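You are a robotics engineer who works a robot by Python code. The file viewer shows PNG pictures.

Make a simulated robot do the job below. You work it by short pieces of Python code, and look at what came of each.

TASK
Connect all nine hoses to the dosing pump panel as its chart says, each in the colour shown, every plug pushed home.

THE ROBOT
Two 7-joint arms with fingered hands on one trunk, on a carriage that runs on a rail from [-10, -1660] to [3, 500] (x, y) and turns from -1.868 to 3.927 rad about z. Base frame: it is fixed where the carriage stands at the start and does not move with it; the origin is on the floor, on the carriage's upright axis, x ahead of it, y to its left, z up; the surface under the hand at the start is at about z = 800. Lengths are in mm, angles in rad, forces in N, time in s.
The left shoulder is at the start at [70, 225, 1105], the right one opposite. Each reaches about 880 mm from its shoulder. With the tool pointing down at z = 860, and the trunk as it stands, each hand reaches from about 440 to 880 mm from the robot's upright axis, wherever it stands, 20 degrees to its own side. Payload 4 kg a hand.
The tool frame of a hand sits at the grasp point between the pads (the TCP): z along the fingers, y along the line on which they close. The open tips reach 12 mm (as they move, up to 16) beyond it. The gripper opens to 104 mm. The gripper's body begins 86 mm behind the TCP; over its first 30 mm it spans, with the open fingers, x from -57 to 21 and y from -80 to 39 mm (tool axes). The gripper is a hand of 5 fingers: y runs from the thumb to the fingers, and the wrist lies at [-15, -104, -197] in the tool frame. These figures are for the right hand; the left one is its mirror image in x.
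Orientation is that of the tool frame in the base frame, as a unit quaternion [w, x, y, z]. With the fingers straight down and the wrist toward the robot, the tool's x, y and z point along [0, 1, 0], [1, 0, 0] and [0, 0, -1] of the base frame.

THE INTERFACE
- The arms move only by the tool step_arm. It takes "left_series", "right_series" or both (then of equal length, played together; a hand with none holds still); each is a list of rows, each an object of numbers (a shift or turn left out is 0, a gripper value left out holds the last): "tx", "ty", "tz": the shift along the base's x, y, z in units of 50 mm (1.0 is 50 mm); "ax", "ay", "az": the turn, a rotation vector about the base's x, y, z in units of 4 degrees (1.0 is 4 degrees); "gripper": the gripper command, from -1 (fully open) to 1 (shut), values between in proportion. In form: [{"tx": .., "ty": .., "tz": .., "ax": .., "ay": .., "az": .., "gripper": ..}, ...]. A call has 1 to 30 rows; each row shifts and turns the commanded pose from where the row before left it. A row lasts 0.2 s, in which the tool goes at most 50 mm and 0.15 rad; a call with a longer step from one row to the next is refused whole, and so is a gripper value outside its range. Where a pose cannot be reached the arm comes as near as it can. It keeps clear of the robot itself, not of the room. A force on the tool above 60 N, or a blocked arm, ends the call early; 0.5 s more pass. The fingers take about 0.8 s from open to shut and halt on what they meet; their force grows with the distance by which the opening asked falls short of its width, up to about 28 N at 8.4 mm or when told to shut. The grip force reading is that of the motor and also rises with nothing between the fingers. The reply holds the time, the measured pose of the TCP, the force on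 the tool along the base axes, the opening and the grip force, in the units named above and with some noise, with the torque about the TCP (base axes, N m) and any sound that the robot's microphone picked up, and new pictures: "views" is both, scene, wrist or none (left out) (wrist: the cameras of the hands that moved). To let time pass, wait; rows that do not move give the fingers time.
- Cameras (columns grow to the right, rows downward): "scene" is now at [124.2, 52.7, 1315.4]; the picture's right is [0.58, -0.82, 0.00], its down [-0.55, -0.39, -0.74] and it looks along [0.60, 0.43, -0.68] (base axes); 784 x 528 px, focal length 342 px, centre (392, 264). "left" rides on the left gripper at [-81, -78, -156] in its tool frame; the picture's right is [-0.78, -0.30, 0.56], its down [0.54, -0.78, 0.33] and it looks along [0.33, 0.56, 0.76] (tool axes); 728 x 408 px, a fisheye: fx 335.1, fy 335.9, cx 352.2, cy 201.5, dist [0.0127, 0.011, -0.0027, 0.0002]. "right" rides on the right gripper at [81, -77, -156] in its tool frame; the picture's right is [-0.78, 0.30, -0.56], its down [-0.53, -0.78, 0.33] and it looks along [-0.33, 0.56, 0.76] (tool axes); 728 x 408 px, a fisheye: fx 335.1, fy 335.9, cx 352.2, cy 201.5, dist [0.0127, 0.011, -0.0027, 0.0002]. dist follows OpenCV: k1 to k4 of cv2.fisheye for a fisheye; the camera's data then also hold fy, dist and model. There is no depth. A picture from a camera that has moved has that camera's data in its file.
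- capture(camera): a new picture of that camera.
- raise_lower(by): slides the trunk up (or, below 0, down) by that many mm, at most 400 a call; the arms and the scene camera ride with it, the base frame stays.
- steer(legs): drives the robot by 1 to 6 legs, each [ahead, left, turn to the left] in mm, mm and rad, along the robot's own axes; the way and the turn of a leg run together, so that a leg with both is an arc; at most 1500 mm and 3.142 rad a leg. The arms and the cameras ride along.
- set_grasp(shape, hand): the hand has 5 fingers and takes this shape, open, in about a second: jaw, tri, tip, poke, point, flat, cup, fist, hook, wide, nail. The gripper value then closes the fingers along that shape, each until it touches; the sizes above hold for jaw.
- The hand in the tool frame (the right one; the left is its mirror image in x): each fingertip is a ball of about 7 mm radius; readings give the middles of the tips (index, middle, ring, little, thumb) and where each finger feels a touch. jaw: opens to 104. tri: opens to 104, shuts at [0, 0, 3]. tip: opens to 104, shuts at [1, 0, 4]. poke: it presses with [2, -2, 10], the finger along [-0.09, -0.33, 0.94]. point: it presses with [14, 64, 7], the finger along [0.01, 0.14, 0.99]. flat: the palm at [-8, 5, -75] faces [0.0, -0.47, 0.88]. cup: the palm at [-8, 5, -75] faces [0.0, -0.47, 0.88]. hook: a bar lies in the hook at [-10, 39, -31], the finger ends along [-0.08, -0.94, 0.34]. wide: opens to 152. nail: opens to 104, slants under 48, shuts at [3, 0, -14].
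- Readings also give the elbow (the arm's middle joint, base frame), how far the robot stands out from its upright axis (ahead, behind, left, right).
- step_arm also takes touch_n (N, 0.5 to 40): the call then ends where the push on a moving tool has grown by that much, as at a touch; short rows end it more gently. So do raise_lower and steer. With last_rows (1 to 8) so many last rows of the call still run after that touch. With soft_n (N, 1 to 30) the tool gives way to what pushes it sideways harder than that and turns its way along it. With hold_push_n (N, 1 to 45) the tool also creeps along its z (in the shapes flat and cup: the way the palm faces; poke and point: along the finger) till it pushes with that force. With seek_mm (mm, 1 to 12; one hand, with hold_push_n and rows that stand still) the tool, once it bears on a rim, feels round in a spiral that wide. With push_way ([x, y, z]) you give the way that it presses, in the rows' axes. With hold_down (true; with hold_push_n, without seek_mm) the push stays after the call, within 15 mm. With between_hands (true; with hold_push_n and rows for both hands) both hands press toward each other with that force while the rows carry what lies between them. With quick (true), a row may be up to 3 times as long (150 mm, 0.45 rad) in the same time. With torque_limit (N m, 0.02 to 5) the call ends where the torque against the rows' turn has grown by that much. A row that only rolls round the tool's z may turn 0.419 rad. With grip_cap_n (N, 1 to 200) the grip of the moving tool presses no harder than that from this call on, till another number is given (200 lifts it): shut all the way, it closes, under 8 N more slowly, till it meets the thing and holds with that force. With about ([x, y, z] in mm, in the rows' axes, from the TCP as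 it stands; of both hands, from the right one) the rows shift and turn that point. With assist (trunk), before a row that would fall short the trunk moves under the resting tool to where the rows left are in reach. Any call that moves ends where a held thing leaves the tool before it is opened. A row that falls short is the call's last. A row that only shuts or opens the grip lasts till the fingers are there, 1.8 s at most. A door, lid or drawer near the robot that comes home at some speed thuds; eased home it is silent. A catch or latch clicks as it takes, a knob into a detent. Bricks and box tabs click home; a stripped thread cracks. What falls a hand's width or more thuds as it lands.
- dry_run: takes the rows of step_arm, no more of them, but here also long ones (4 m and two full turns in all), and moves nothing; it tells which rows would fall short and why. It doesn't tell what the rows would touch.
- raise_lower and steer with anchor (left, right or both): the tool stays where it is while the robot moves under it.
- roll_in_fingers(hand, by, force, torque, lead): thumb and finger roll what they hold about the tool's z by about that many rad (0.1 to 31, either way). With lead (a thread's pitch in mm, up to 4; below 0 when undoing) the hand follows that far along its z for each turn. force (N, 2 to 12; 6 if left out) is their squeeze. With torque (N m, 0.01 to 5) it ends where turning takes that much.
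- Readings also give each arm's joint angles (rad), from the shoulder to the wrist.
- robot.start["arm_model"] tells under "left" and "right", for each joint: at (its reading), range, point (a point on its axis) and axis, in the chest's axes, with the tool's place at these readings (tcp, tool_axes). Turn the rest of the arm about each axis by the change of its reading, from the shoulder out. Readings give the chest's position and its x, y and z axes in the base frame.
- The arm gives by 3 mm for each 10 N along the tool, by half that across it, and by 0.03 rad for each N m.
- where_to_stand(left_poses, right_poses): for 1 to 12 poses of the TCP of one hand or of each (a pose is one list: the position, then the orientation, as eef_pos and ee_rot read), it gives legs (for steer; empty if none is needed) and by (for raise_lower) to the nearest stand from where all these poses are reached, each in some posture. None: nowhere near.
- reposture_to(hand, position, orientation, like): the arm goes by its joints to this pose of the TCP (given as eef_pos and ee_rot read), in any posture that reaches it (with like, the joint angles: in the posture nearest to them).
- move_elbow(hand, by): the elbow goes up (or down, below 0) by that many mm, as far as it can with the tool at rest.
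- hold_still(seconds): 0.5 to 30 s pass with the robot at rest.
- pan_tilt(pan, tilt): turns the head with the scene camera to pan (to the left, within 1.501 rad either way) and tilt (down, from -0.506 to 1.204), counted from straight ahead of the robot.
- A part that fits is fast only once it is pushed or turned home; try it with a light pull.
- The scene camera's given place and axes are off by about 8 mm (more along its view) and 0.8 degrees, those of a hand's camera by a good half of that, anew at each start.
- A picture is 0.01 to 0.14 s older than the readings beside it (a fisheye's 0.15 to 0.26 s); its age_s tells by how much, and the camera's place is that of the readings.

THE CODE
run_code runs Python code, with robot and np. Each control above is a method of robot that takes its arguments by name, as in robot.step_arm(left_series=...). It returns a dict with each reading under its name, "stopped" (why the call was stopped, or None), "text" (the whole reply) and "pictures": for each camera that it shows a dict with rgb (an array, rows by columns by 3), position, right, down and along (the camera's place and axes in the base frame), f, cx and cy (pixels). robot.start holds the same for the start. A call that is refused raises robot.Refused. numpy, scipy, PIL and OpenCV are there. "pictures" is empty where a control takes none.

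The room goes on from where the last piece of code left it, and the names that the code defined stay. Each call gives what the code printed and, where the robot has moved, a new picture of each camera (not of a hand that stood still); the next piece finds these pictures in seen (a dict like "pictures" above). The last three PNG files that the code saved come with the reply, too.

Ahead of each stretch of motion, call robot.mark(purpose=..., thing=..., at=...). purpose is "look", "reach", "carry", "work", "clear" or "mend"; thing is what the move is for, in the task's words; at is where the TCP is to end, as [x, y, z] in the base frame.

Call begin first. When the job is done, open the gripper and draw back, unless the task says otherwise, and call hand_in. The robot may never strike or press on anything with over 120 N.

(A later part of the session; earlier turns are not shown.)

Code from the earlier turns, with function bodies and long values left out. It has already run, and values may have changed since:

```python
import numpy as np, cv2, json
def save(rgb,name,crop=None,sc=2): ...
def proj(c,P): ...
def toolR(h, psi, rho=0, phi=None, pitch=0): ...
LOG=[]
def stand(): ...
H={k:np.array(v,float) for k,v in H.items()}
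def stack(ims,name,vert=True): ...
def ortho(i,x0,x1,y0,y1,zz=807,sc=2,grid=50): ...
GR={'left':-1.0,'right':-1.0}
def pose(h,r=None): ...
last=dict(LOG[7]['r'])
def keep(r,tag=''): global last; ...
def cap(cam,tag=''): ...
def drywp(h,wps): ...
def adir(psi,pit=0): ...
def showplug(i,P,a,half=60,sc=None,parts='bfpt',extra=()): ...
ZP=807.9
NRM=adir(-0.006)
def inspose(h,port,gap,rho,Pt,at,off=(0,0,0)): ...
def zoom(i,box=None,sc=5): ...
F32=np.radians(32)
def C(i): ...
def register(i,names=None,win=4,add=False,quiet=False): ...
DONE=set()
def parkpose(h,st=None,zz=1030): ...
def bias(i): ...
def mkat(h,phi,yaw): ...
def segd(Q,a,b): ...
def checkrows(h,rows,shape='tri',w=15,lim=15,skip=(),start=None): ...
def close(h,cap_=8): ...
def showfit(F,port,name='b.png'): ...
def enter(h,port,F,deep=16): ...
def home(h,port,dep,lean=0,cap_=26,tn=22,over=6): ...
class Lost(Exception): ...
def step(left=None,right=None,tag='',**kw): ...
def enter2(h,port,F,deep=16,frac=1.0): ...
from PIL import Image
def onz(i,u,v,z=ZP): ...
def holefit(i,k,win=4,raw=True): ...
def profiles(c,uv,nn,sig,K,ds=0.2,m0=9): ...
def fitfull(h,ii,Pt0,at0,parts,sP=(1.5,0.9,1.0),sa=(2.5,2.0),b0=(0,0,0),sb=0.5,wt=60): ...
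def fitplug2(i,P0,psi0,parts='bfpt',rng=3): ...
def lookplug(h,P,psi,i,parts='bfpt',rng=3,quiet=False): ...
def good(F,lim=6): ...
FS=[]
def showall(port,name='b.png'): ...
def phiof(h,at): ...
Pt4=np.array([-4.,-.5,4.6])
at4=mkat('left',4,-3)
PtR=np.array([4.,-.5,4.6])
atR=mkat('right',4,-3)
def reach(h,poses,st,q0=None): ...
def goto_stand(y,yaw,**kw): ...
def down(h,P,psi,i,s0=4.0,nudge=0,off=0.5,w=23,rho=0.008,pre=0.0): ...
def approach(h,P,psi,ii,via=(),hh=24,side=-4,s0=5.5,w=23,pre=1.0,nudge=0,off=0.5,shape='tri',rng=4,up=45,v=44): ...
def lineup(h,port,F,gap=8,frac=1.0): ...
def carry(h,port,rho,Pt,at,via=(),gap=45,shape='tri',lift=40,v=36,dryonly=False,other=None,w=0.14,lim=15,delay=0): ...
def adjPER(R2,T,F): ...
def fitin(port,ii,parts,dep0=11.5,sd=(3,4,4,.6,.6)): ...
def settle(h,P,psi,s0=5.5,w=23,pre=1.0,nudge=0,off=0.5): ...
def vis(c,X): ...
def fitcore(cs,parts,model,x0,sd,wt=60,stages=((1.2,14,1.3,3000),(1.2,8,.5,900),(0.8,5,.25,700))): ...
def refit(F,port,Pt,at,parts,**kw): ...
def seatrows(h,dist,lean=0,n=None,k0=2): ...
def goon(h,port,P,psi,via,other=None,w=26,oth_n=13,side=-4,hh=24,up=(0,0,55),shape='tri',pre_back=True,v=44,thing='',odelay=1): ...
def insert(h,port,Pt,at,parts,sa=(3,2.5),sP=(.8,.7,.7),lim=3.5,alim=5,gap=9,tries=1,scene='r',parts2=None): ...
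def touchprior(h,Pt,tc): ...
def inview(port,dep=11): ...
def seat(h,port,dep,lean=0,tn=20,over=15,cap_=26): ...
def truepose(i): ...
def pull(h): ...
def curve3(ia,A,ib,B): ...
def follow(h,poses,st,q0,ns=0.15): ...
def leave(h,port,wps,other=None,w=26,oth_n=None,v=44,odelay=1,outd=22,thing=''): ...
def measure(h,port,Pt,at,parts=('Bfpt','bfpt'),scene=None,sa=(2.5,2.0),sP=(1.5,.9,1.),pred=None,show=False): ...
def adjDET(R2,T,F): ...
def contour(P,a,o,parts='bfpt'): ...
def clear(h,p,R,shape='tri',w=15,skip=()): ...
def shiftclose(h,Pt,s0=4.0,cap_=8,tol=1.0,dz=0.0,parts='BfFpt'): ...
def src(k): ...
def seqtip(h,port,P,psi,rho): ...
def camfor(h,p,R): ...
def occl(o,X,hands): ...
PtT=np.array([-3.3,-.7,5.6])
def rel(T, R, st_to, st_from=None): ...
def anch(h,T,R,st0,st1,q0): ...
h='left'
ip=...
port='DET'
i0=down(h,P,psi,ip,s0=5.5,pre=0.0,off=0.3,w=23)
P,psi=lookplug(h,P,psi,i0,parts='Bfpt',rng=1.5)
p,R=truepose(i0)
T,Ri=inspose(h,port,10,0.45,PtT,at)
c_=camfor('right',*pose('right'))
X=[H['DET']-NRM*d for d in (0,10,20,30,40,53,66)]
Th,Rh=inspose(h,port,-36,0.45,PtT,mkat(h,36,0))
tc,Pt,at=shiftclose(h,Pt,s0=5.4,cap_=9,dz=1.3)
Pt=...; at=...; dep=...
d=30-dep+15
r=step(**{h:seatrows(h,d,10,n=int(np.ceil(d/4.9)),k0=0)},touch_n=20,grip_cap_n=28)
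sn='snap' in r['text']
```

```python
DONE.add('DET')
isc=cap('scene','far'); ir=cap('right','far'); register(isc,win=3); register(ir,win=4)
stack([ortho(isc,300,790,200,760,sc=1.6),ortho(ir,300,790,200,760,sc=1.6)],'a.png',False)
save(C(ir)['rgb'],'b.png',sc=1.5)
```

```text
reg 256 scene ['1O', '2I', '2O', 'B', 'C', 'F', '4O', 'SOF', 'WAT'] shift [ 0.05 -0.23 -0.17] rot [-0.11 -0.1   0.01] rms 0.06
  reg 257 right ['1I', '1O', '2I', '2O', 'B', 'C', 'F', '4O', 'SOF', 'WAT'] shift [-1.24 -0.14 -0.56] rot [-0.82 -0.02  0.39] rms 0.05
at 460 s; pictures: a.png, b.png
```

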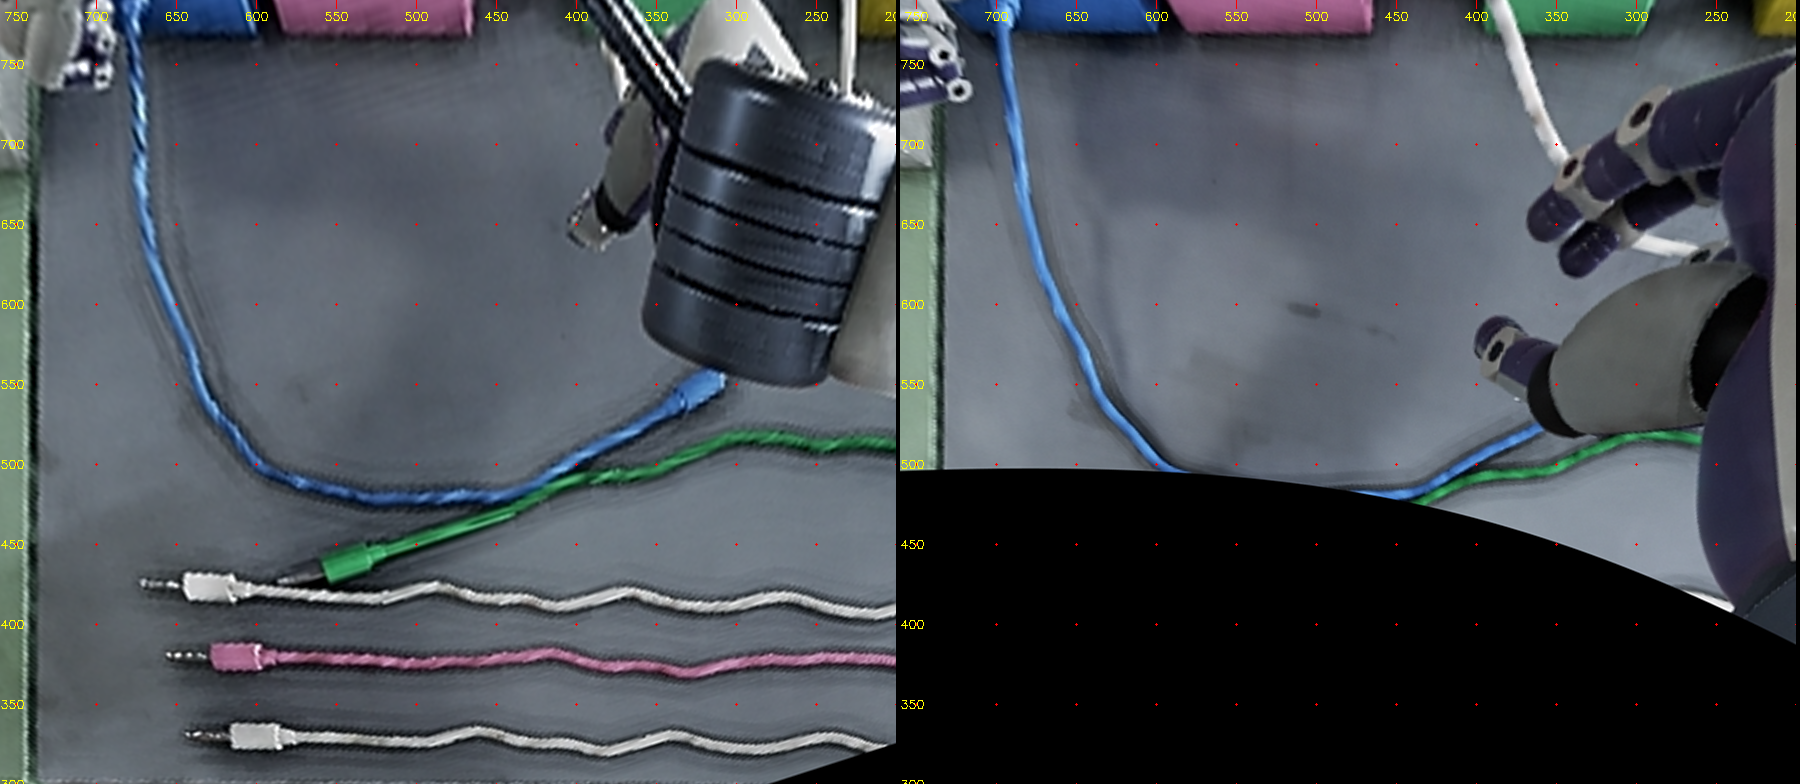

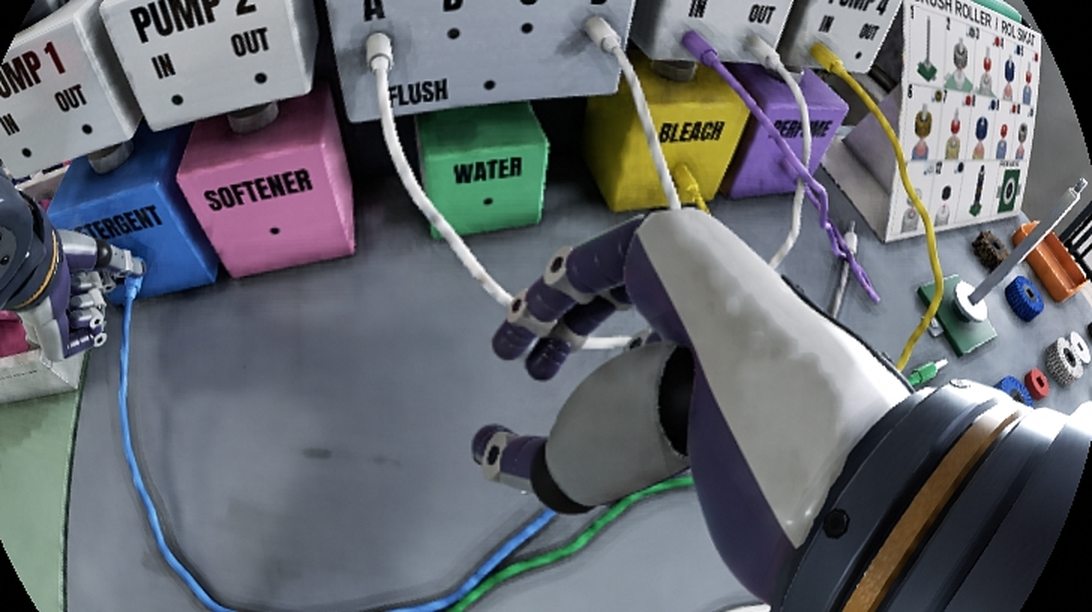

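```python
P,psi,sc_=fitplug2(isc,np.array([548,320,ZP]),np.radians(-60),'b',3); print(P,np.degrees(psi),sc_)
PHI=np.radians(4); print(Pt4,at4,PtR,atR)
sq=[(np.array([660,640,900.]),toolR(h,-0.2,0.3,np.radians(25))),(np.array([520,400,950.]),toolR(h,-0.9,0.05,np.radians(8))),(P+[-2,4,4],toolR(h,psi)),(np.array([535,400,880.]),toolR(h,-0.8,0.2)),(np.array([600,520,985.]),toolR(h,-0.15,0.7)),inspose(h,'2I',45,0.85,Pt4,at4),inspose(h,'2I',-33,0.85,Pt4,mkat(h,12,0))]
drywp(h,sq)
for st in (stand(),(450,-0.35,1226),(400,-0.45,1226)): print(st,follow(h,[pose(h)]+sq,st,last['left_joint angles']))
pkR=(np.array([430,40,1030.]),parkpose('right')[1]); sideR=(np.array([465,275,1045.]),toolR('right',1.1,0,phi=F32)); drywp('right',[pkR,sideR])
T,Ri=inspose(h,'2I',10,0.85,Pt4,at4); c_=camfor('right',*sideR); X=[H['2I']-NRM*d for d in (0,10,20,30,40,53,66)]
print(c_['position'],proj(c_,H['2I']),occl(c_['position'],X,[(h,T,Ri,'tri',15),('right',*sideR,'tri',26)]))
```

```text
[548.67 320.3  807.9 ] -58.33437650140895 0.544455908433991
[-4.  -0.5  4.6] [-1.   -0.05  0.07] [ 4.  -0.5  4.6] [ 1.   -0.05  0.07]
['left hand would fall short: row 2, 3, 4 (row 2: the arm would meet the other arm; short by 42.0 mm and 0.122 rad; another posture of the arm reaches the last pose; with assist the robot looks for a place from which the rows are in reach)']
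(397.9, -0.306, 1228.0) (array([ 0.28, -0.05,  0.05,  0.17,  0.22,  0.46,  0.54]), [array([ 0.34,  0.75, -0.2 ,  1.8 ,  0.34, -1.73,  2.08]), array([ 1.12,  0.64, -1.32,  2.09,  0.68, -2.01,  2.23]), array([ 1.01,  0.38, -1.52,  1.63,  0.46, -1.75,  2.14]), array([ 1.07,  0.64, -1.37,  1.89,  0.77, -1.83,  2.25]), array([ 1.26,  1.1 , -1.24,  1.79,  1.44, -1.57,  2.43]), array([ 1.29,  1.07, -1.26,  1.43,  1.58, -1.48,  2.3 ]), array([ 1.3 ,  0.93, -1.21,  1.19,  1.45, -1.39,  2.23])], array([ 415.,  777., 1176.]))
(450, -0.35, 1226) (array([ 0.18, -0.14,  0.06,  0.17,  0.22,  0.47,  0.55]), [array([ 0.33,  0.58, -0.13,  1.83,  0.17, -1.83,  2.02]), array([ 1.21,  0.55, -1.41,  2.  ,  0.76, -2.01,  2.34]), array([ 1.08,  0.28, -1.59,  1.52,  0.54, -1.74,  2.21]), array([ 1.14,  0.56, -1.44,  1.81,  0.83, -1.83,  2.34]), array([ 1.3 ,  1.05, -1.3 ,  1.8 ,  1.44, -1.57,  2.55]), array([ 1.31,  1.05, -1.28,  1.48,  1.57, -1.47,  2.41]), array([ 1.3 ,  0.92, -1.23,  1.25,  1.43, -1.39,  2.35])], array([ 433.,  808., 1174.]))
(400, -0.45, 1226) (array([ 0.39, -0.03,  0.04,  0.16,  0.23,  0.49,  0.56]), [array([ 0.07,  1.05, -0.09,  1.9 ,  0.56, -1.62,  2.3 ]), array([ 1.11,  0.83, -1.32,  2.2 ,  0.74, -2.01,  2.34]), array([ 0.98,  0.56, -1.49,  1.76,  0.48, -1.78,  2.22]), array([ 1.02,  0.83, -1.33,  2.01,  0.8 , -1.83,  2.33]), array([ 1.13,  1.33, -1.13,  1.89,  1.47, -1.53,  2.45]), array([ 1.14,  1.3 , -1.12,  1.55,  1.6 , -1.46,  2.31]), array([ 1.17,  1.17, -1.1 ,  1.33,  1.47, -1.38,  2.27])], array([ 421.,  787., 1177.]))
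['every row is in reach']
[ 387.05  294.97 1220.09] [108.62  90.06] [21, 15, 9, 2, -3, 0, 7]
at 460 s; pictures: scene
```

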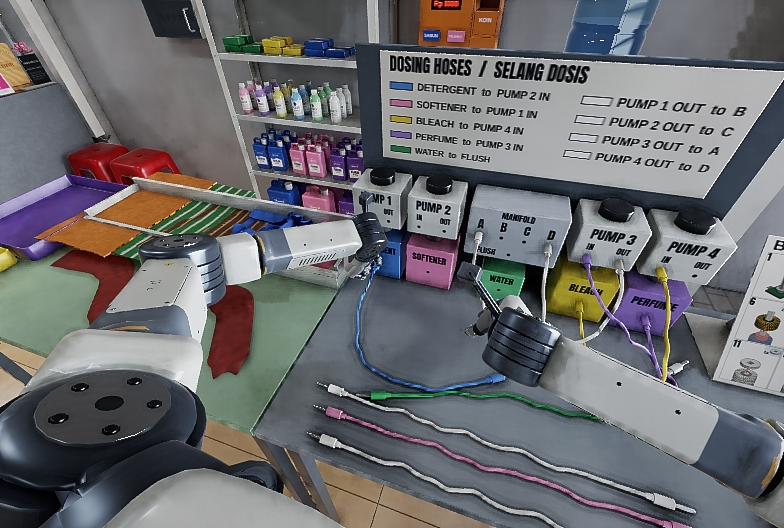

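```python
mid=(np.array([565,435,925.]),toolR(h,-0.8,0.2,np.radians(17)))
r=leave(h,'DET',[mid],other=[pkR],w=26,oth_n=9,odelay=0,thing='blue hose plug in DETERGENT')
if r is not None and not r['stopped']:
    keep(robot.set_grasp(shape='tri',hand='left')); GR['left']=-1.0
    ip=cap(h,'far'); register(ip,win=6); isc=cap('scene','far'); register(isc,win=3)
    THING='blue hose plug to PUMP 2 IN'; port='2I'
    out=approach(h,P,psi,[isc,ip],up=28,off=0.3,s0=4.5)
    if out: P,psi,Pt=out; print('s',Pt@mkat(h,4,0))
```

```text
rows 14 ['n/a'] near: {'panel': (4.0, 8, 0)}
every row is in reach
left t 463.6 p [560.2, 434.8, 923.3] F [0.0, 0.5, 0.2] T [0.01, 0.02, -0.01] w 26.7 gf 0.0 q [ 1.11  0.84 -1.36  2.06  0.72 -1.68  2.34] elb [417.4, 753.8, 1127.2] stop: None
    ["left joints allow a turn about the tool's z of: [1.745, -0.873]", "right joints allow a turn about the tool's z of: [2.094, -0.349]"]
right t 463.6 p [429.8, 40.1, 1031.2] F [0.9, -0.2, 0.1] T [0.0, -0.01, 0.0] w 25.0 gf 0.1 q [ 1.32  1.31 -1.42  2.19  1.03 -0.8   1.41] elb [5.8, -177.4, 1203.8] stop: None
    ["left joints allow a turn about the tool's z of: [1.745, -0.873]", "right joints allow a turn about the tool's z of: [2.094, -0.349]"]
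  reg 258 left ['SOF', 'WAT'] shift [0.02 0.64 0.04] rot [ 0.04 -0.29 -0.22] rms 0.02
  reg 259 scene ['1I', '1O', '2I', '2O', 'B', 'C', '4O', 'WAT'] shift [ 0.08 -0.08 -0.2 ] rot [-0.06  0.09 -0.29] rms 0.08
  far fit [546.5  322.89 807.9 ] -57.36079126670925 0.6434873922015342
  far fit [546.32 323.39 807.9 ] -57.582408651910036 0.5389032287838189
  rows 6 ['every row is in reach'] near: {}
left t 467.1 p [541.9, 324.3, 835.7] F [0.8, 0.2, 0.2] T [-0.04, 0.0, 0.02] w 24.2 gf 0.0 q [ 1.12  0.38 -1.6   1.68  0.58 -1.77  2.23] elb [446.5, 610.7, 1086.8] stop: None
    ["left joints allow a turn about the tool's z of: [1.92, -1.047]"]
  plug [546.71 323.53 807.9 ] psi -57.6 sc 0.46 in tool [-0.88  2.96 27.4 ] bias [ 0.92 -0.06 -0.51]
left t 468.1 p [543.9, 327.5, 815.4] F [-0.4, -0.2, 0.2] T [0.03, 0.04, 0.0] w 22.0 gf 0.1 q [ 1.09  0.39 -1.62  1.66  0.55 -1.72  2.22] elb [440.1, 609.8, 1079.1] stop: None
    ["left joints allow a turn about the tool's z of: [2.094, -1.047]"]
left t 469.8 p [543.8, 327.3, 813.6] F [0.0, 0.1, 1.9] T [0.04, 0.01, -0.01] w 22.3 gf 0.1 q [ 1.08  0.39 -1.61  1.65  0.54 -1.72  2.22] elb [442.3, 611.9, 1075.6] stop: stopped in row 5 (left hand): the force on the tool changed by as much as was asked; the commanded pose now lies on the row's line, as far along as the tool got
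    ['left_touch: [-, [12.9, 17.2, 11.7], -, -, -]', "left joints allow a turn about the tool's z of: [2.094, -1.047]", "stopped in row 5 (left hand): the force on the tool changed by as much as was asked; the commanded pose now lies on the row's line, as far along as the tool got"]
  plug [546.28 323.62 807.9 ] psi -57.3 sc 0.51 in tool [-4.2  -0.59  5.39] bias [ 0.55  0.52 -0.63]
s 4.563130204103835
at 470 s; pictures: scene, right, left, a.png
```

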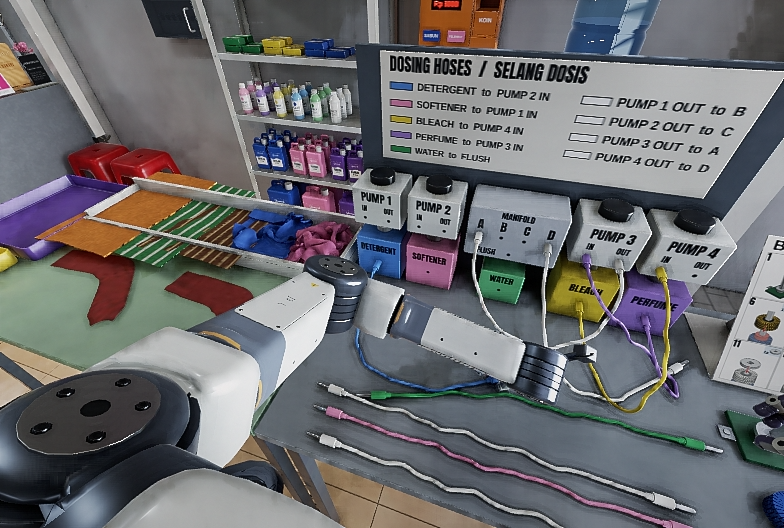

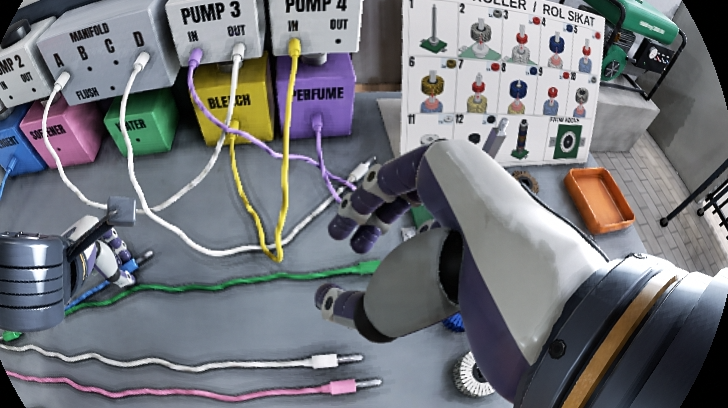

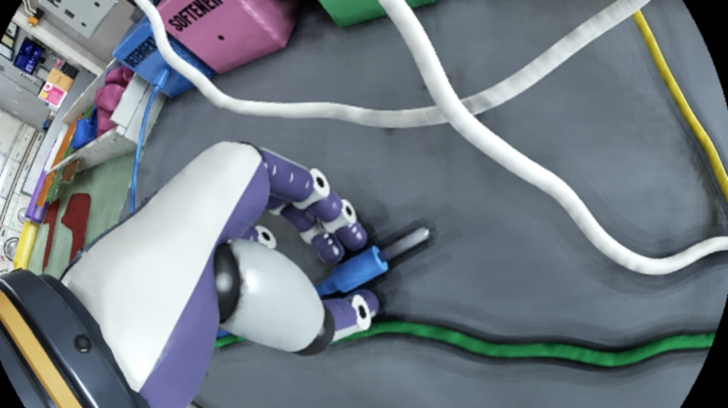

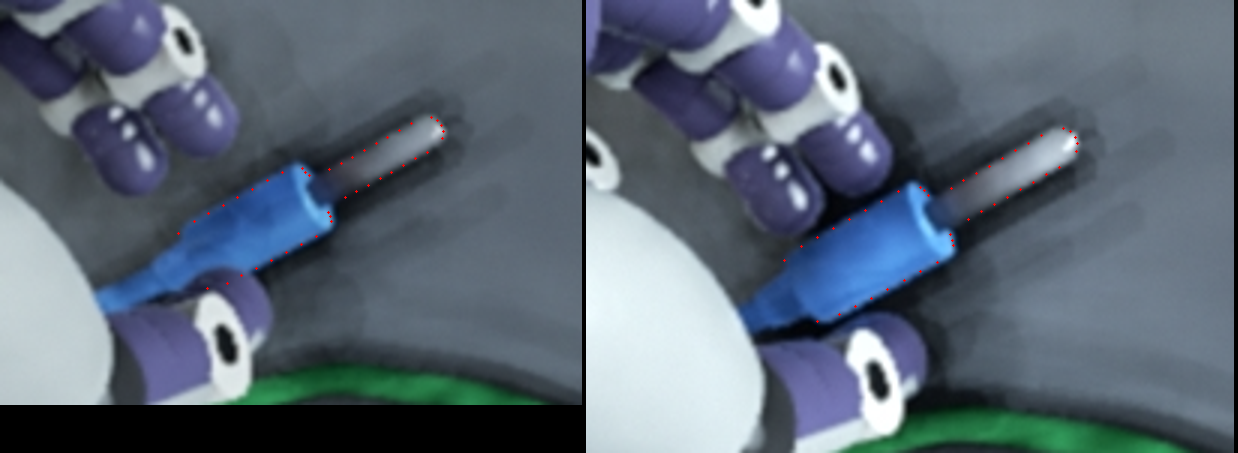

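```python
via=[(np.array([545,410,885.]),toolR(h,-0.75,0.25),50),(np.array([610,525,980.]),toolR(h,-0.15,0.7),55)]
carry(h,port,0.85,Pt4,mkat(h,3,-1),via=via,lift=25,gap=45,other=[sideR],delay=5,dryonly=True)
```

```text
at home: {'panel': (2.0, 0)}
['every row is in reach']
  rows 13 ['every row is in reach'] near: {}
['every row is in reach']
at 470 s; pictures: scene
```

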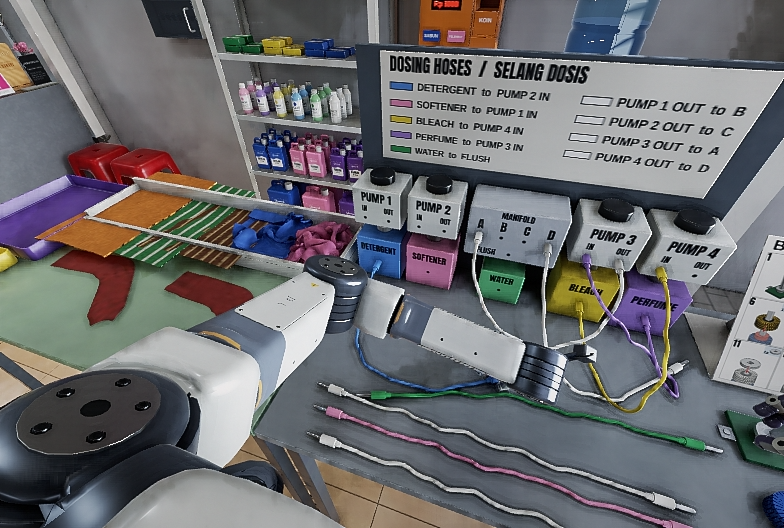

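```python
tc,Pt,at=shiftclose(h,Pt,s0=3.9,dz=1.0,tol=0.8); print(tc)
dep=None; FS.clear()
try:
    assert tc and tc[0] and tc[1] and tc[4] and abs(Pt[0])<5.3
    Pt=touchprior(h,Pt,tc); at=mkat(h,2.5,-1)
    r=carry(h,port,0.85,Pt,at,via=via,lift=25,gap=45,other=[sideR],delay=5)
    if not r['stopped']:
        dep,F=insert(h,port,Pt,at,('BfFpt','bfpt'),parts2=('bfpt','bfpt'),scene='r')
        if dep and dep>8:
            sn=seat(h,port,dep,lean=7)
            if sn: pf=pull(h)
finally: showall(port)
```

```text
left t 471.2 p [543.4, 326.8, 812.2] F [-0.3, 1.5, 3.2] T [0.01, 0.02, 0.03] w 11.5 gf 8.2 q [ 1.08  0.38 -1.62  1.65  0.54 -1.72  2.22] elb [437.9, 610.9, 1075.4] stop: None
    ['left_touch: [[-8.7, 8.2, 5.2], [9.4, 9.0, 6.5], -, -, [-0.5, -6.9, 3.5]]', "left joints allow a turn about the tool's z of: [2.094, -1.047]"]
  held [-4.23 -0.37  5.16] [-1.    0.02  0.07] s 4.6 sc 0.46
[[-8.7, 8.2, 5.2], [9.4, 9.0, 6.5], None, None, [-0.5, -6.9, 3.5]]
left t 474.4 p [678.7, 556.2, 987.1] F [0.3, -0.7, -0.1] T [0.0, -0.01, -0.01] w 9.9 gf 8.1 q [ 1.09  1.01 -0.94  1.43  1.44 -1.6   2.24] elb [389.7, 803.9, 1150.6] stop: None
    ['left_touch: [[-9.1, 7.8, 4.5], [9.0, 8.1, 4.1], -, -, [0.3, -7.0, 3.7]]', "left joints allow a turn about the tool's z of: [1.571, -1.396]", "right joints allow a turn about the tool's z of: [1.222, -6.283]"]
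right t 474.4 p [466.5, 275.5, 1046.1] F [0.0, 0.1, 0.5] T [-0.01, 0.01, 0.02] w 25.0 gf 0.0 q [ 1.35  0.58 -1.43  2.24  0.67 -1.39  2.02] elb [224.5, -86.8, 1167.4] stop: None
    ['left_touch: [[-9.1, 7.8, 4.5], [9.0, 8.1, 4.1], -, -, [0.3, -7.0, 3.7]]', "left joints allow a turn about the tool's z of: [1.571, -1.396]", "right joints allow a turn about the tool's z of: [1.222, -6.283]"]
  reg 263 left ['1O', '2I'] shift [-0.64 -1.26 -0.21] rot [-0.24 -0.16  0.46] rms 0.08
  fit [-4.31 -0.17  5.28  2.03  0.09  0.02 -0.01 -0.62] sc [0.38 0.52 0.49]
  t 474.4 tip-hole [-45.26  -1.03  -2.83] axis err deg [ 0.74 -0.69]
left t 475.6 p [714.8, 559.7, 991.8] F [-0.2, -1.2, -0.2] T [-0.01, -0.01, 0.0] w 9.9 gf 8.1 q [ 1.15  0.92 -0.95  1.24  1.4  -1.62  2.13] elb [410.8, 779.2, 1150.4] stop: None
    ['left_touch: [[-9.3, 7.7, 5.5], [9.9, 7.3, 5.7], -, -, [0.7, -6.8, 4.0]]', "left joints allow a turn about the tool's z of: [1.571, -0.873]"]
  no holes in 266
  pred-cam [-0.89 -0.52 -0.9 ] read-cam [-0.76 -0.04  1.52]
  fit [-4.26 -0.46  5.27  1.61  0.35 -0.51  0.73 -0.48] sc [0.38 0.48 0.53]
  t 475.6 tip-hole [-8.67  1.59  0.52] axis err deg [ 0.6  -0.13]
left t 478.1 p [738.6, 558.6, 990.3] F [1.2, -0.8, 0.2] T [-0.01, -0.02, -0.02] w 9.6 gf 8.3 q [ 1.18  0.86 -0.95  1.12  1.37 -1.61  2.06] elb [420.8, 762.9, 1151.1] stop: stopped in row 9 (left hand): the force on the tool changed by as much as was asked; the commanded pose now lies on the row's line, as far along as the tool got
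    ['left_touch: [[-8.2, 8.7, 5.1], [8.8, 7.3, 4.9], -, -, [-1.6, -6.9, 4.3]]', "left joints allow a turn about the tool's z of: [2.967, -0.698]", "stopped in row 9 (left hand): the force on the tool changed by as much as was asked; the commanded pose now lies on the row's line, as far along as the tool got"]
  depth 15.1
left t 480.1 p [758.5, 559.3, 990.7] F [-18.9, 0.9, 1.0] T [-0.04, 0.17, 0.02] w 8.9 gf 25.8 q [ 1.19  0.84 -0.95  1.09  1.31 -1.55  2.12] elb [425.5, 757.5, 1146.2] stop: None
    ['left_touch: [[-8.0, 7.5, 4.9], [9.1, 7.6, 4.3], -, -, [4.0, -7.1, 3.8]]', "left joints allow a turn about the tool's z of: [1.571, -0.698]", 'heard: snap']
  SNAP
left t 481.3 p [754.7, 559.8, 989.9] F [7.5, 0.9, 0.5] T [0.0, -0.02, -0.02] w 7.9 gf 26.5 q [ 1.16  0.87 -0.94  1.17  1.31 -1.54  2.16] elb [418.0, 766.8, 1146.8] stop: None
    ['left_mean force: [7.92, 0.8, 0.68]', 'left_touch: [[-9.0, 8.1, 4.7], [9.9, 8.8, 5.9], -, -, [1.1, -6.0, 3.9]]', 'right_mean force: [0.19, -0.06, -0.21]', "left joints allow a turn about the tool's z of: [1.571, -0.873]"]
  pull force 7.9
at 481 s; pictures: scene, right, left, b.png
```

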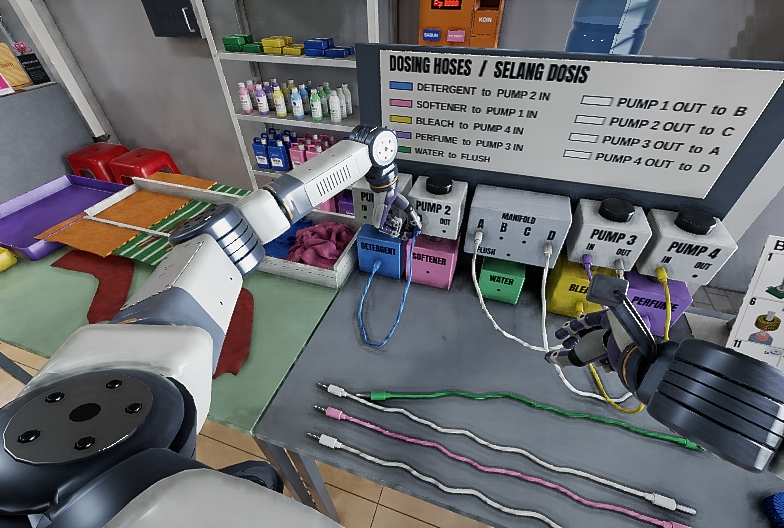

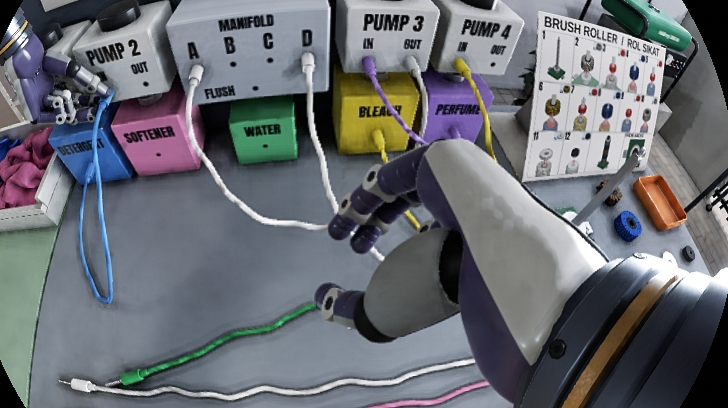

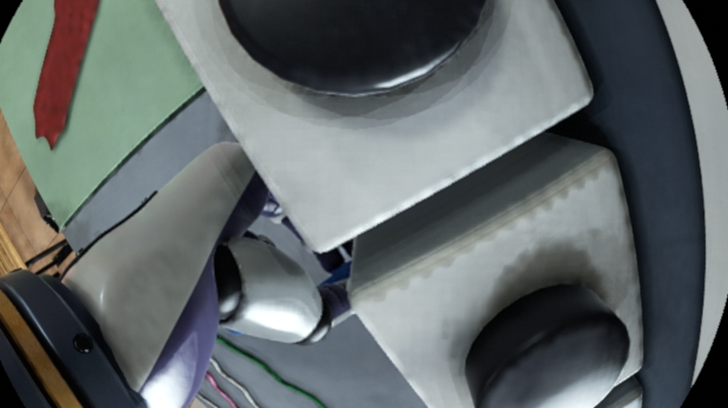

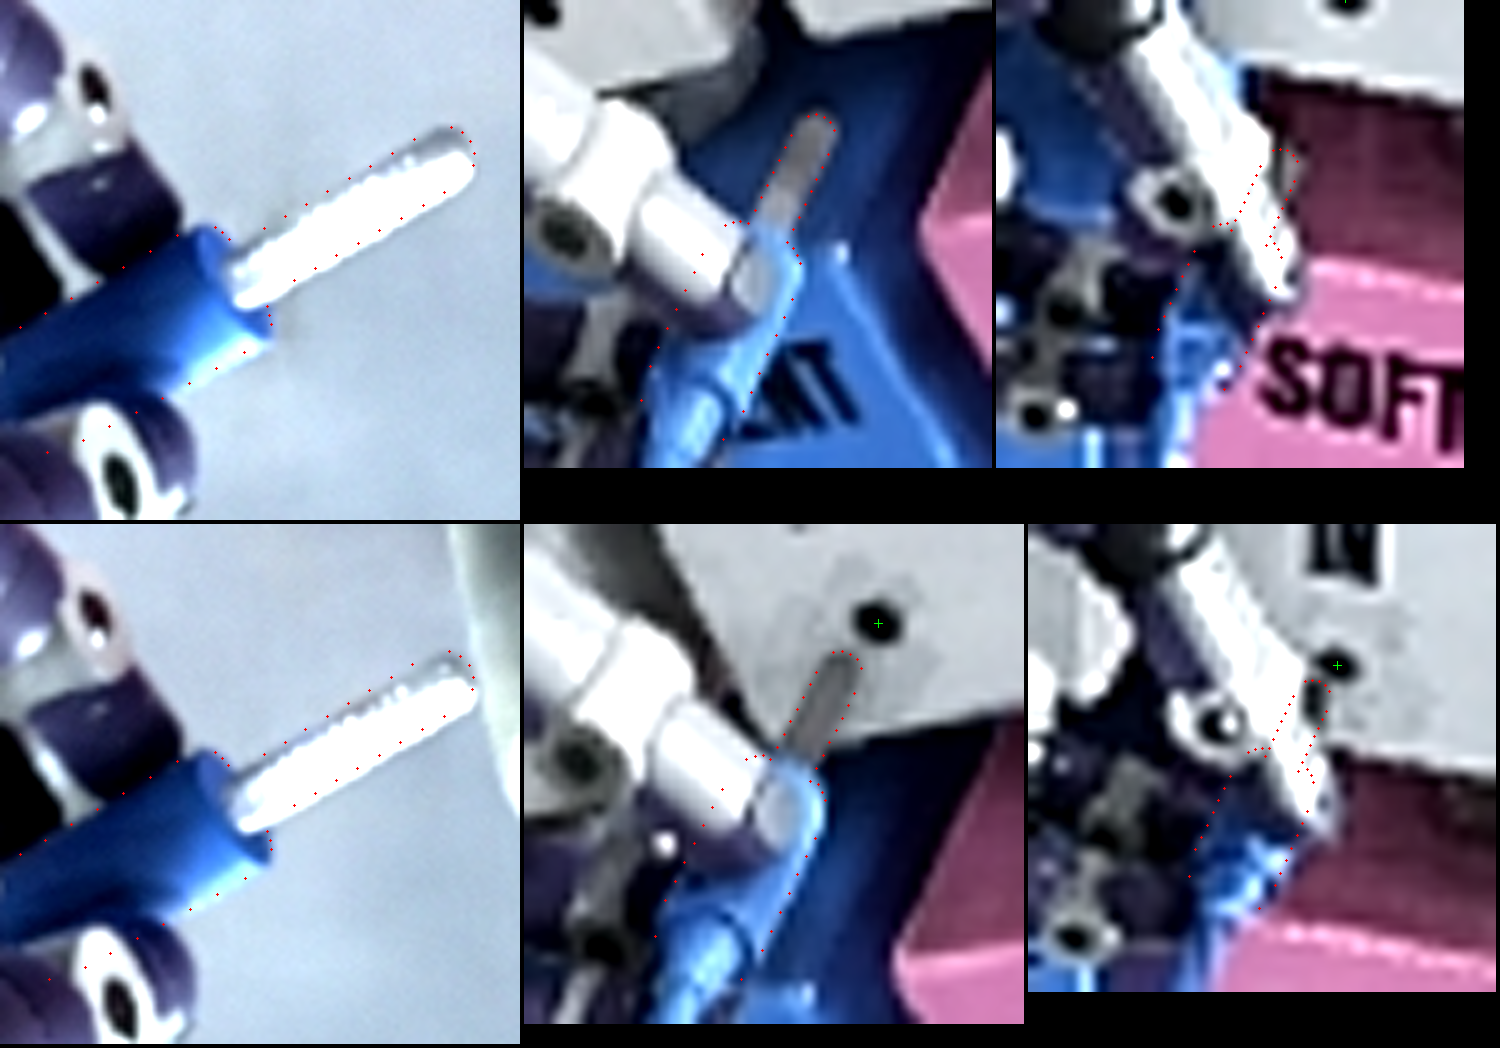

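```python
DONE.add('2I')
isc=cap('scene','far'); ir=cap('right','far'); register(isc,win=3); register(ir,win=4)
k_r=[k for k in range(len(LOG)) if LOG[k]['cam']=='right'][-4:]; print([(k,LOG[k]['r']['time']) for k in k_r], isc, ir)
def grid(i,box,sc,stepp=20):
    im=zoom(i,box,sc).copy()
    for u in range(int(np.ceil(box[0]/stepp)*stepp),box[2],stepp):
        cv2.putText(im,str(u),(int((u-box[0]+.5)*sc)-12,12),0,0.4,(255,255,0),1)
        for v in range(int(np.ceil(box[1]/stepp)*stepp),box[3],stepp): cv2.circle(im,(int((u-box[0]+.5)*sc),int((v-box[1]+.5)*sc)),1,(255,0,0),-1)
    for v in range(int(np.ceil(box[1]/stepp)*stepp),box[3],stepp): cv2.putText(im,str(v),(0,int((v-box[1]+.5)*sc)+4),0,0.4,(255,255,0),1)
    return im
Image.fromarray(grid(259,(540,230,760,470),4)).save('a.png')
print(seen.keys())
```

```text
reg 269 scene ['1I', '2O', 'B', 'C', 'F', '4O', 'SOF', 'WAT'] shift [ 0.1  -0.24 -0.2 ] rot [-0.15 -0.1   0.02] rms 0.06
  reg 270 right ['2O', 'B', 'C', 'F', '4O', 'SOF', 'WAT'] shift [ 0.27 -0.15  1.32] rot [ 0.85 -0.18 -0.13] rms 0.07
[(257, 459.9), (264, 474.4), (267, 475.6), (270, 481.3)] 269 270
dict_keys(['scene', 'right', 'left'])
at 481 s; pictures: a.png
```

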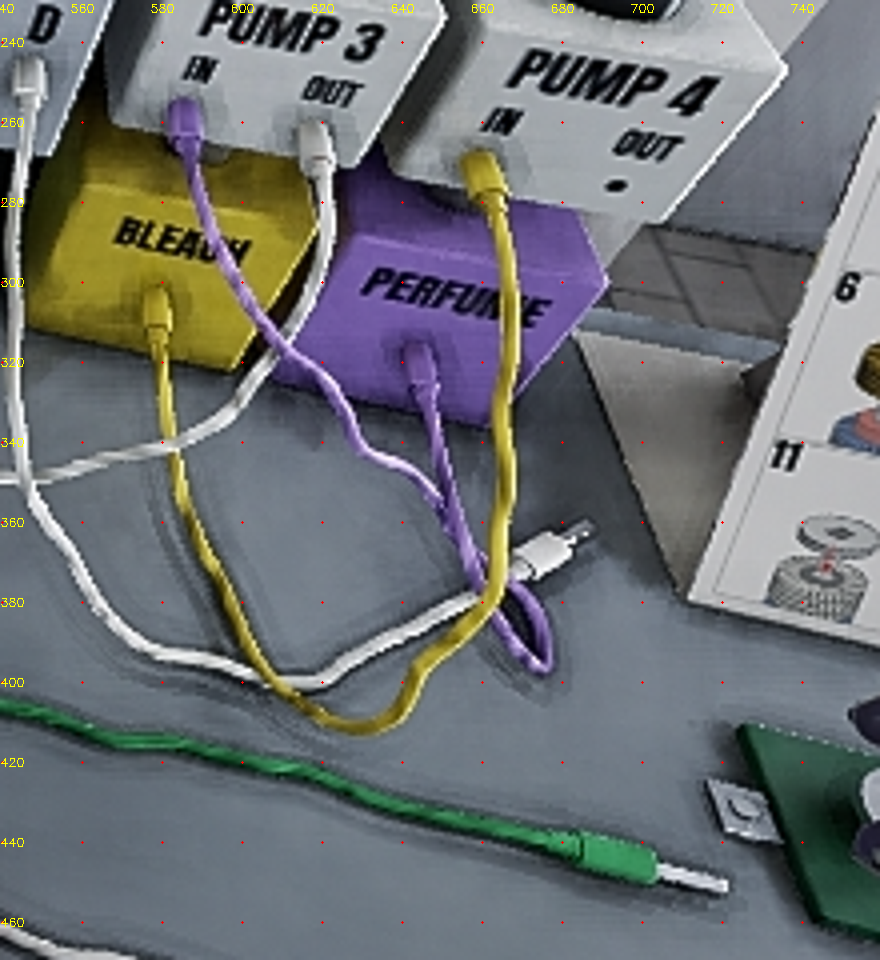

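```python
Pa=onz(259,676,368); Pb=onz(259,687,360); psi=np.arctan2(*(Pb-Pa)[[1,0]]); P,psi,sc_=fitplug2(259,Pa,psi,'bfpt',3); print(P,np.degrees(psi),sc_)
Pw,psw=P.copy(),psi
for dps in (0,-8,-16,-25):
    print(dps,{k:v for k,v in clear(h,P+[0,0,4]-adir(psi)*4,toolR(h,psi+np.radians(dps)),'tri',24).items() if v[0]<40})
for rho in (0.2,0.3,0.4,0.5,0.6,0.75,0.9,1.1):
    Th,Rh=inspose(h,'4O',-30,rho,Pt4,mkat(h,8,0)); print(rho,{k:v for k,v in clear(h,Th,Rh,'tri',13).items() if v[0]<25},{k:v for k,v in clear(h,Th,Rh,'tri',23).items() if v[0]<25 and k=='4I'})
sq=[(np.array([600,20,1000.]),toolR(h,-1.2,0.3,np.radians(15))),(P+[0,0,60],toolR(h,psi-.2)),(P+[0,0,4],toolR(h,psi-.2)),(np.array([660,-30,900.]),toolR(h,-0.8,0.2)),inspose(h,'4O',45,0.4,Pt4,at4),inspose(h,'4O',-33,0.4,Pt4,mkat(h,12,0))]
for st in ((0,-0.5),(-60,-0.5),(-120,-0.5),(-60,-0.3),(-120,-0.3),(60,-0.7),(0,-0.7),(-180,-0.3)):
    o=follow(h,sq,(*st,1226),[1.1,0.6,-1.4,1.9,0.7,-1.7,2.3]); print(st,o[0],o[1][1].round(2),o[2])
```

```text
[680.69 -28.85 807.9 ] -45.501155324987884 0.6540136153264525
0 {'post': (-9.0, 21), 'PER': (30.0, 7)}
-8 {'post': (3.0, 21), 'PER': (28.0, 7)}
-16 {'post': (16.0, 21), 'PER': (28.0, 7)}
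-25 {'post': (30.0, 22), 'PER': (26.0, 15)}
0.2 {'panel': (2.0, 0), '4I': (21.0, 7)} {'4I': (17.0, 6)}
0.3 {'panel': (2.0, 0), '4I': (16.0, 7)} {'4I': (14.0, 7)}
0.4 {'panel': (2.0, 0), '4I': (12.0, 7)} {'4I': (10.0, 7)}
0.5 {'panel': (2.0, 0), '4I': (7.0, 2)} {'4I': (5.0, 2)}
0.6 {'panel': (2.0, 0), '4I': (3.0, 2)} {'4I': (0.0, 2)}
0.75 {'panel': (2.0, 0), '4I': (-3.0, 2)} {'4I': (-5.0, 2)}
0.9 {'panel': (2.0, 0), '4I': (-5.0, 2)} {'4I': (-7.0, 2)}
1.1 {'panel': (2.0, 0), '4I': (-14.0, 3)} {'4I': (-14.0, 3)}
(0, -0.5) [0.4  0.41 0.26 0.16 0.2 ] [ 0.92  0.68 -1.24  1.48  0.45 -1.55  1.9 ] [ 502.  235. 1206.]
(-60, -0.5) [0.43 0.44 0.29 0.15 0.19] [ 0.82  0.82 -1.15  1.59  0.43 -1.51  1.86] [ 487.  223. 1202.]
(-120, -0.5) [0.45 0.49 0.35 0.15 0.19] [ 0.69  0.96 -1.02  1.66  0.43 -1.45  1.8 ] [ 468.  205. 1196.]
(-60, -0.3) [0.48 0.48 0.3  0.17 0.22] [ 0.95  0.54 -1.26  1.39  0.41 -1.48  1.77] [ 466.  203. 1204.]
(-120, -0.3) [0.51 0.52 0.33 0.17 0.22] [ 0.88  0.68 -1.19  1.49  0.41 -1.44  1.72] [ 453.  189. 1201.]
(60, -0.7) [0.34 0.36 0.24 0.14 0.17] [ 0.87  0.82 -1.21  1.53  0.5  -1.6   2.02] [ 532.  255. 1205.]
(0, -0.7) [0.36 0.37 0.27 0.14 0.17] [ 0.72  0.96 -1.07  1.65  0.47 -1.56  1.98] [ 517.  246. 1199.]
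(-180, -0.3) [0.56 0.57 0.38 0.18 0.22] [ 0.8   0.81 -1.1   1.55  0.42 -1.38  1.66] [ 436.  167. 1197.]
at 481 s; pictures: none, as the robot has not moved
```

```python
Pg,psg,sc_=fitplug2(259,onz(259,694,445),np.radians(-90),'bfpt',3); print(Pg,np.degrees(psg),sc_)
F30=np.radians(30)
sqg=[(Pg+[0,10,90],toolR(h,psg,0.1,F30)),(Pg+[0,4,4],toolR(h,psg,0,F30)),(np.array([490,120,900.]),toolR(h,-1.0,0.2,F30)),(np.array([580,320,950.]),toolR(h,-0.2,0.3,F30)),(np.array([700,345,900.]),toolR(h,0,0.3,F30)),(np.array([711,345,843.]),toolR(h,0,0.3,F30)),(np.array([757,345,843.]),toolR(h,0,0.3,np.radians(37)))]
for st in ((0,-0.4),(40,-0.35),(80,-0.3),(80,-0.45),(0,-0.25),(40,-0.2),(-40,-0.2)):
    o=follow(h,sq,(*st,1226),[1.1,0.6,-1.4,1.9,0.7,-1.7,2.3]); o2=follow(h,sqg,(*st,1226),[1.1,0.6,-1.4,1.9,0.7,-1.7,2.3]); print(st,o[0],o[1][3].round(2),'|',o2[0],o2[1][0].round(2),o2[2])
```

```text
[521.4  -17.75 807.9 ] -88.90783535780506 0.6246392914218959
(0, -0.4) [0.43 0.44 0.27 0.16 0.21] [ 1.44  0.67 -1.39  1.36  1.3  -1.85  2.7 ] | [0.31 0.07 0.08 0.32 0.42 0.54] [ 0.16  0.87 -0.73  2.07  0.14 -0.93  1.64] [316. 266. 940.]
(40, -0.35) [0.45 0.45 0.27 0.16 0.21] [ 1.45  0.48 -1.39  1.21  1.28 -1.85  2.69] | [0.39 0.11 0.11 0.29 0.38 0.5 ] [ 0.28  0.7  -0.81  1.99  0.13 -1.02  1.57] [315. 304. 942.]
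(80, -0.3) [0.48 0.48 0.3  0.15 0.2 ] [ 1.44  0.27 -1.35  1.02  1.21 -1.86  2.64] | [0.48 0.17 0.11 0.14 0.3  0.47] [ 0.39  0.55 -0.91  1.9   0.1  -1.07  1.55] [315. 309. 940.]
(80, -0.45) [0.42 0.42 0.26 0.15 0.2 ] [ 1.45  0.54 -1.39  1.24  1.3  -1.86  2.76] | [0.37 0.08 0.07 0.15 0.29 0.46] [ 0.24  0.68 -0.77  2.    0.07 -1.08  1.64] [319. 280. 925.]
(0, -0.25) [0.48 0.49 0.3  0.17 0.21] [ 1.45  0.42 -1.38  1.17  1.25 -1.84  2.61] | [0.41 0.15 0.16 0.42 0.47 0.57] [ 0.32  0.72 -0.85  1.97  0.2  -0.95  1.5 ] [311. 311. 964.]
(40, -0.2) [0.51 0.51 0.32 0.16 0.21] [ 1.44  0.21 -1.35  0.99  1.19 -1.84  2.57] | [0.5  0.2  0.21 0.25 0.39 0.52] [ 0.42  0.56 -0.94  1.89  0.17 -1.01  1.48] [312. 319. 959.]
(-40, -0.2) [0.51 0.51 0.31 0.17 0.22] [ 1.44  0.43 -1.38  1.19  1.24 -1.84  2.55] | [0.42 0.18 0.2  0.51 0.54 0.64] [ 0.33  0.78 -0.85  1.97  0.28 -0.89  1.44] [308. 300. 980.]
at 481 s; pictures: none, as the robot has not moved
```

```python
st2=(0,-0.25)
Lp=rel(np.array([545,50,1050.]),toolR(h,-1.05,0.35,np.radians(15)),st2); sideR4=(np.array([460,-275,1050.]),toolR('right',1.15,0,phi=F32)); Rp=rel(*sideR4,st2); print(Lp[0],Rp[0])
r=leave(h,'2I',[Lp],other=[Rp],w=26,oth_n=8,odelay=0,thing='blue hose plug in PUMP 2 IN')
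if r is not None and not r['stopped']:
    THING='white hose plug to PUMP 4 OUT'; port='4O'
    robot.mark(purpose="reach",thing="free plug of the white hose from D",at=[678.,-26.,812.])
    goto_stand(*st2); keep(robot.pan_tilt(pan=0.35,tilt=0.8),'pt')
    isc=len(LOG)-1; register(isc,win=4); il=cap('left','far'); register(il,win=6); ir=cap('right','far'); register(ir,win=6)
    save(C(isc)['rgb'],'a.png',(200,100,650,450),3)
```

```text
[ 546.94  417.92 1050.  ] [ 443.89   98.18 1050.  ]
  rows 14 ['n/a'] near: {'panel': (1.0, 0, 0)}
every row is in reach
left t 485.4 p [543.7, 416.5, 1050.3] F [0.7, -0.7, -0.1] T [-0.03, 0.04, 0.0] w 27.7 gf 0.1 q [ 1.24  0.86 -1.06  2.06  1.13 -1.78  1.93] elb [423.8, 761.4, 1158.5] stop: None
    ["left joints allow a turn about the tool's z of: [4.538, -1.92]", "right joints allow a turn about the tool's z of: [1.745, -0.524]"]
right t 485.4 p [443.9, 97.0, 1049.4] F [0.4, -0.2, 0.4] T [0.0, 0.01, -0.02] w 25.0 gf 0.0 q [ 1.33  1.15 -1.37  2.25  0.92 -0.98  1.61] elb [57.8, -171.9, 1193.4] stop: None
    ["left joints allow a turn about the tool's z of: [4.538, -1.92]", "right joints allow a turn about the tool's z of: [1.745, -0.524]"]
stand [4.3, -1.3, -0.251] [0.8, 2.0, 1230.0] None
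  reg 272 scene ['1I', '4O', 'SOF'] shift [ 0.08  0.21 -0.01] rot [-0.02 -0.14 -0.1 ] rms 0.11
  reg 273 left ['1I', '1O', '2O', 'B', 'C', 'F', 'SOF', 'WAT'] shift [-0.66  0.85 -0.13] rot [ 0.06 -1.2   0.99] rms 0.13
  reg 274 right ['4O', 'WAT'] shift [-0.17  1.05  0.38] rot [ 0.26 -0.91  0.28] rms 0.09
at 489 s; pictures: scene, right, left, a.png
```

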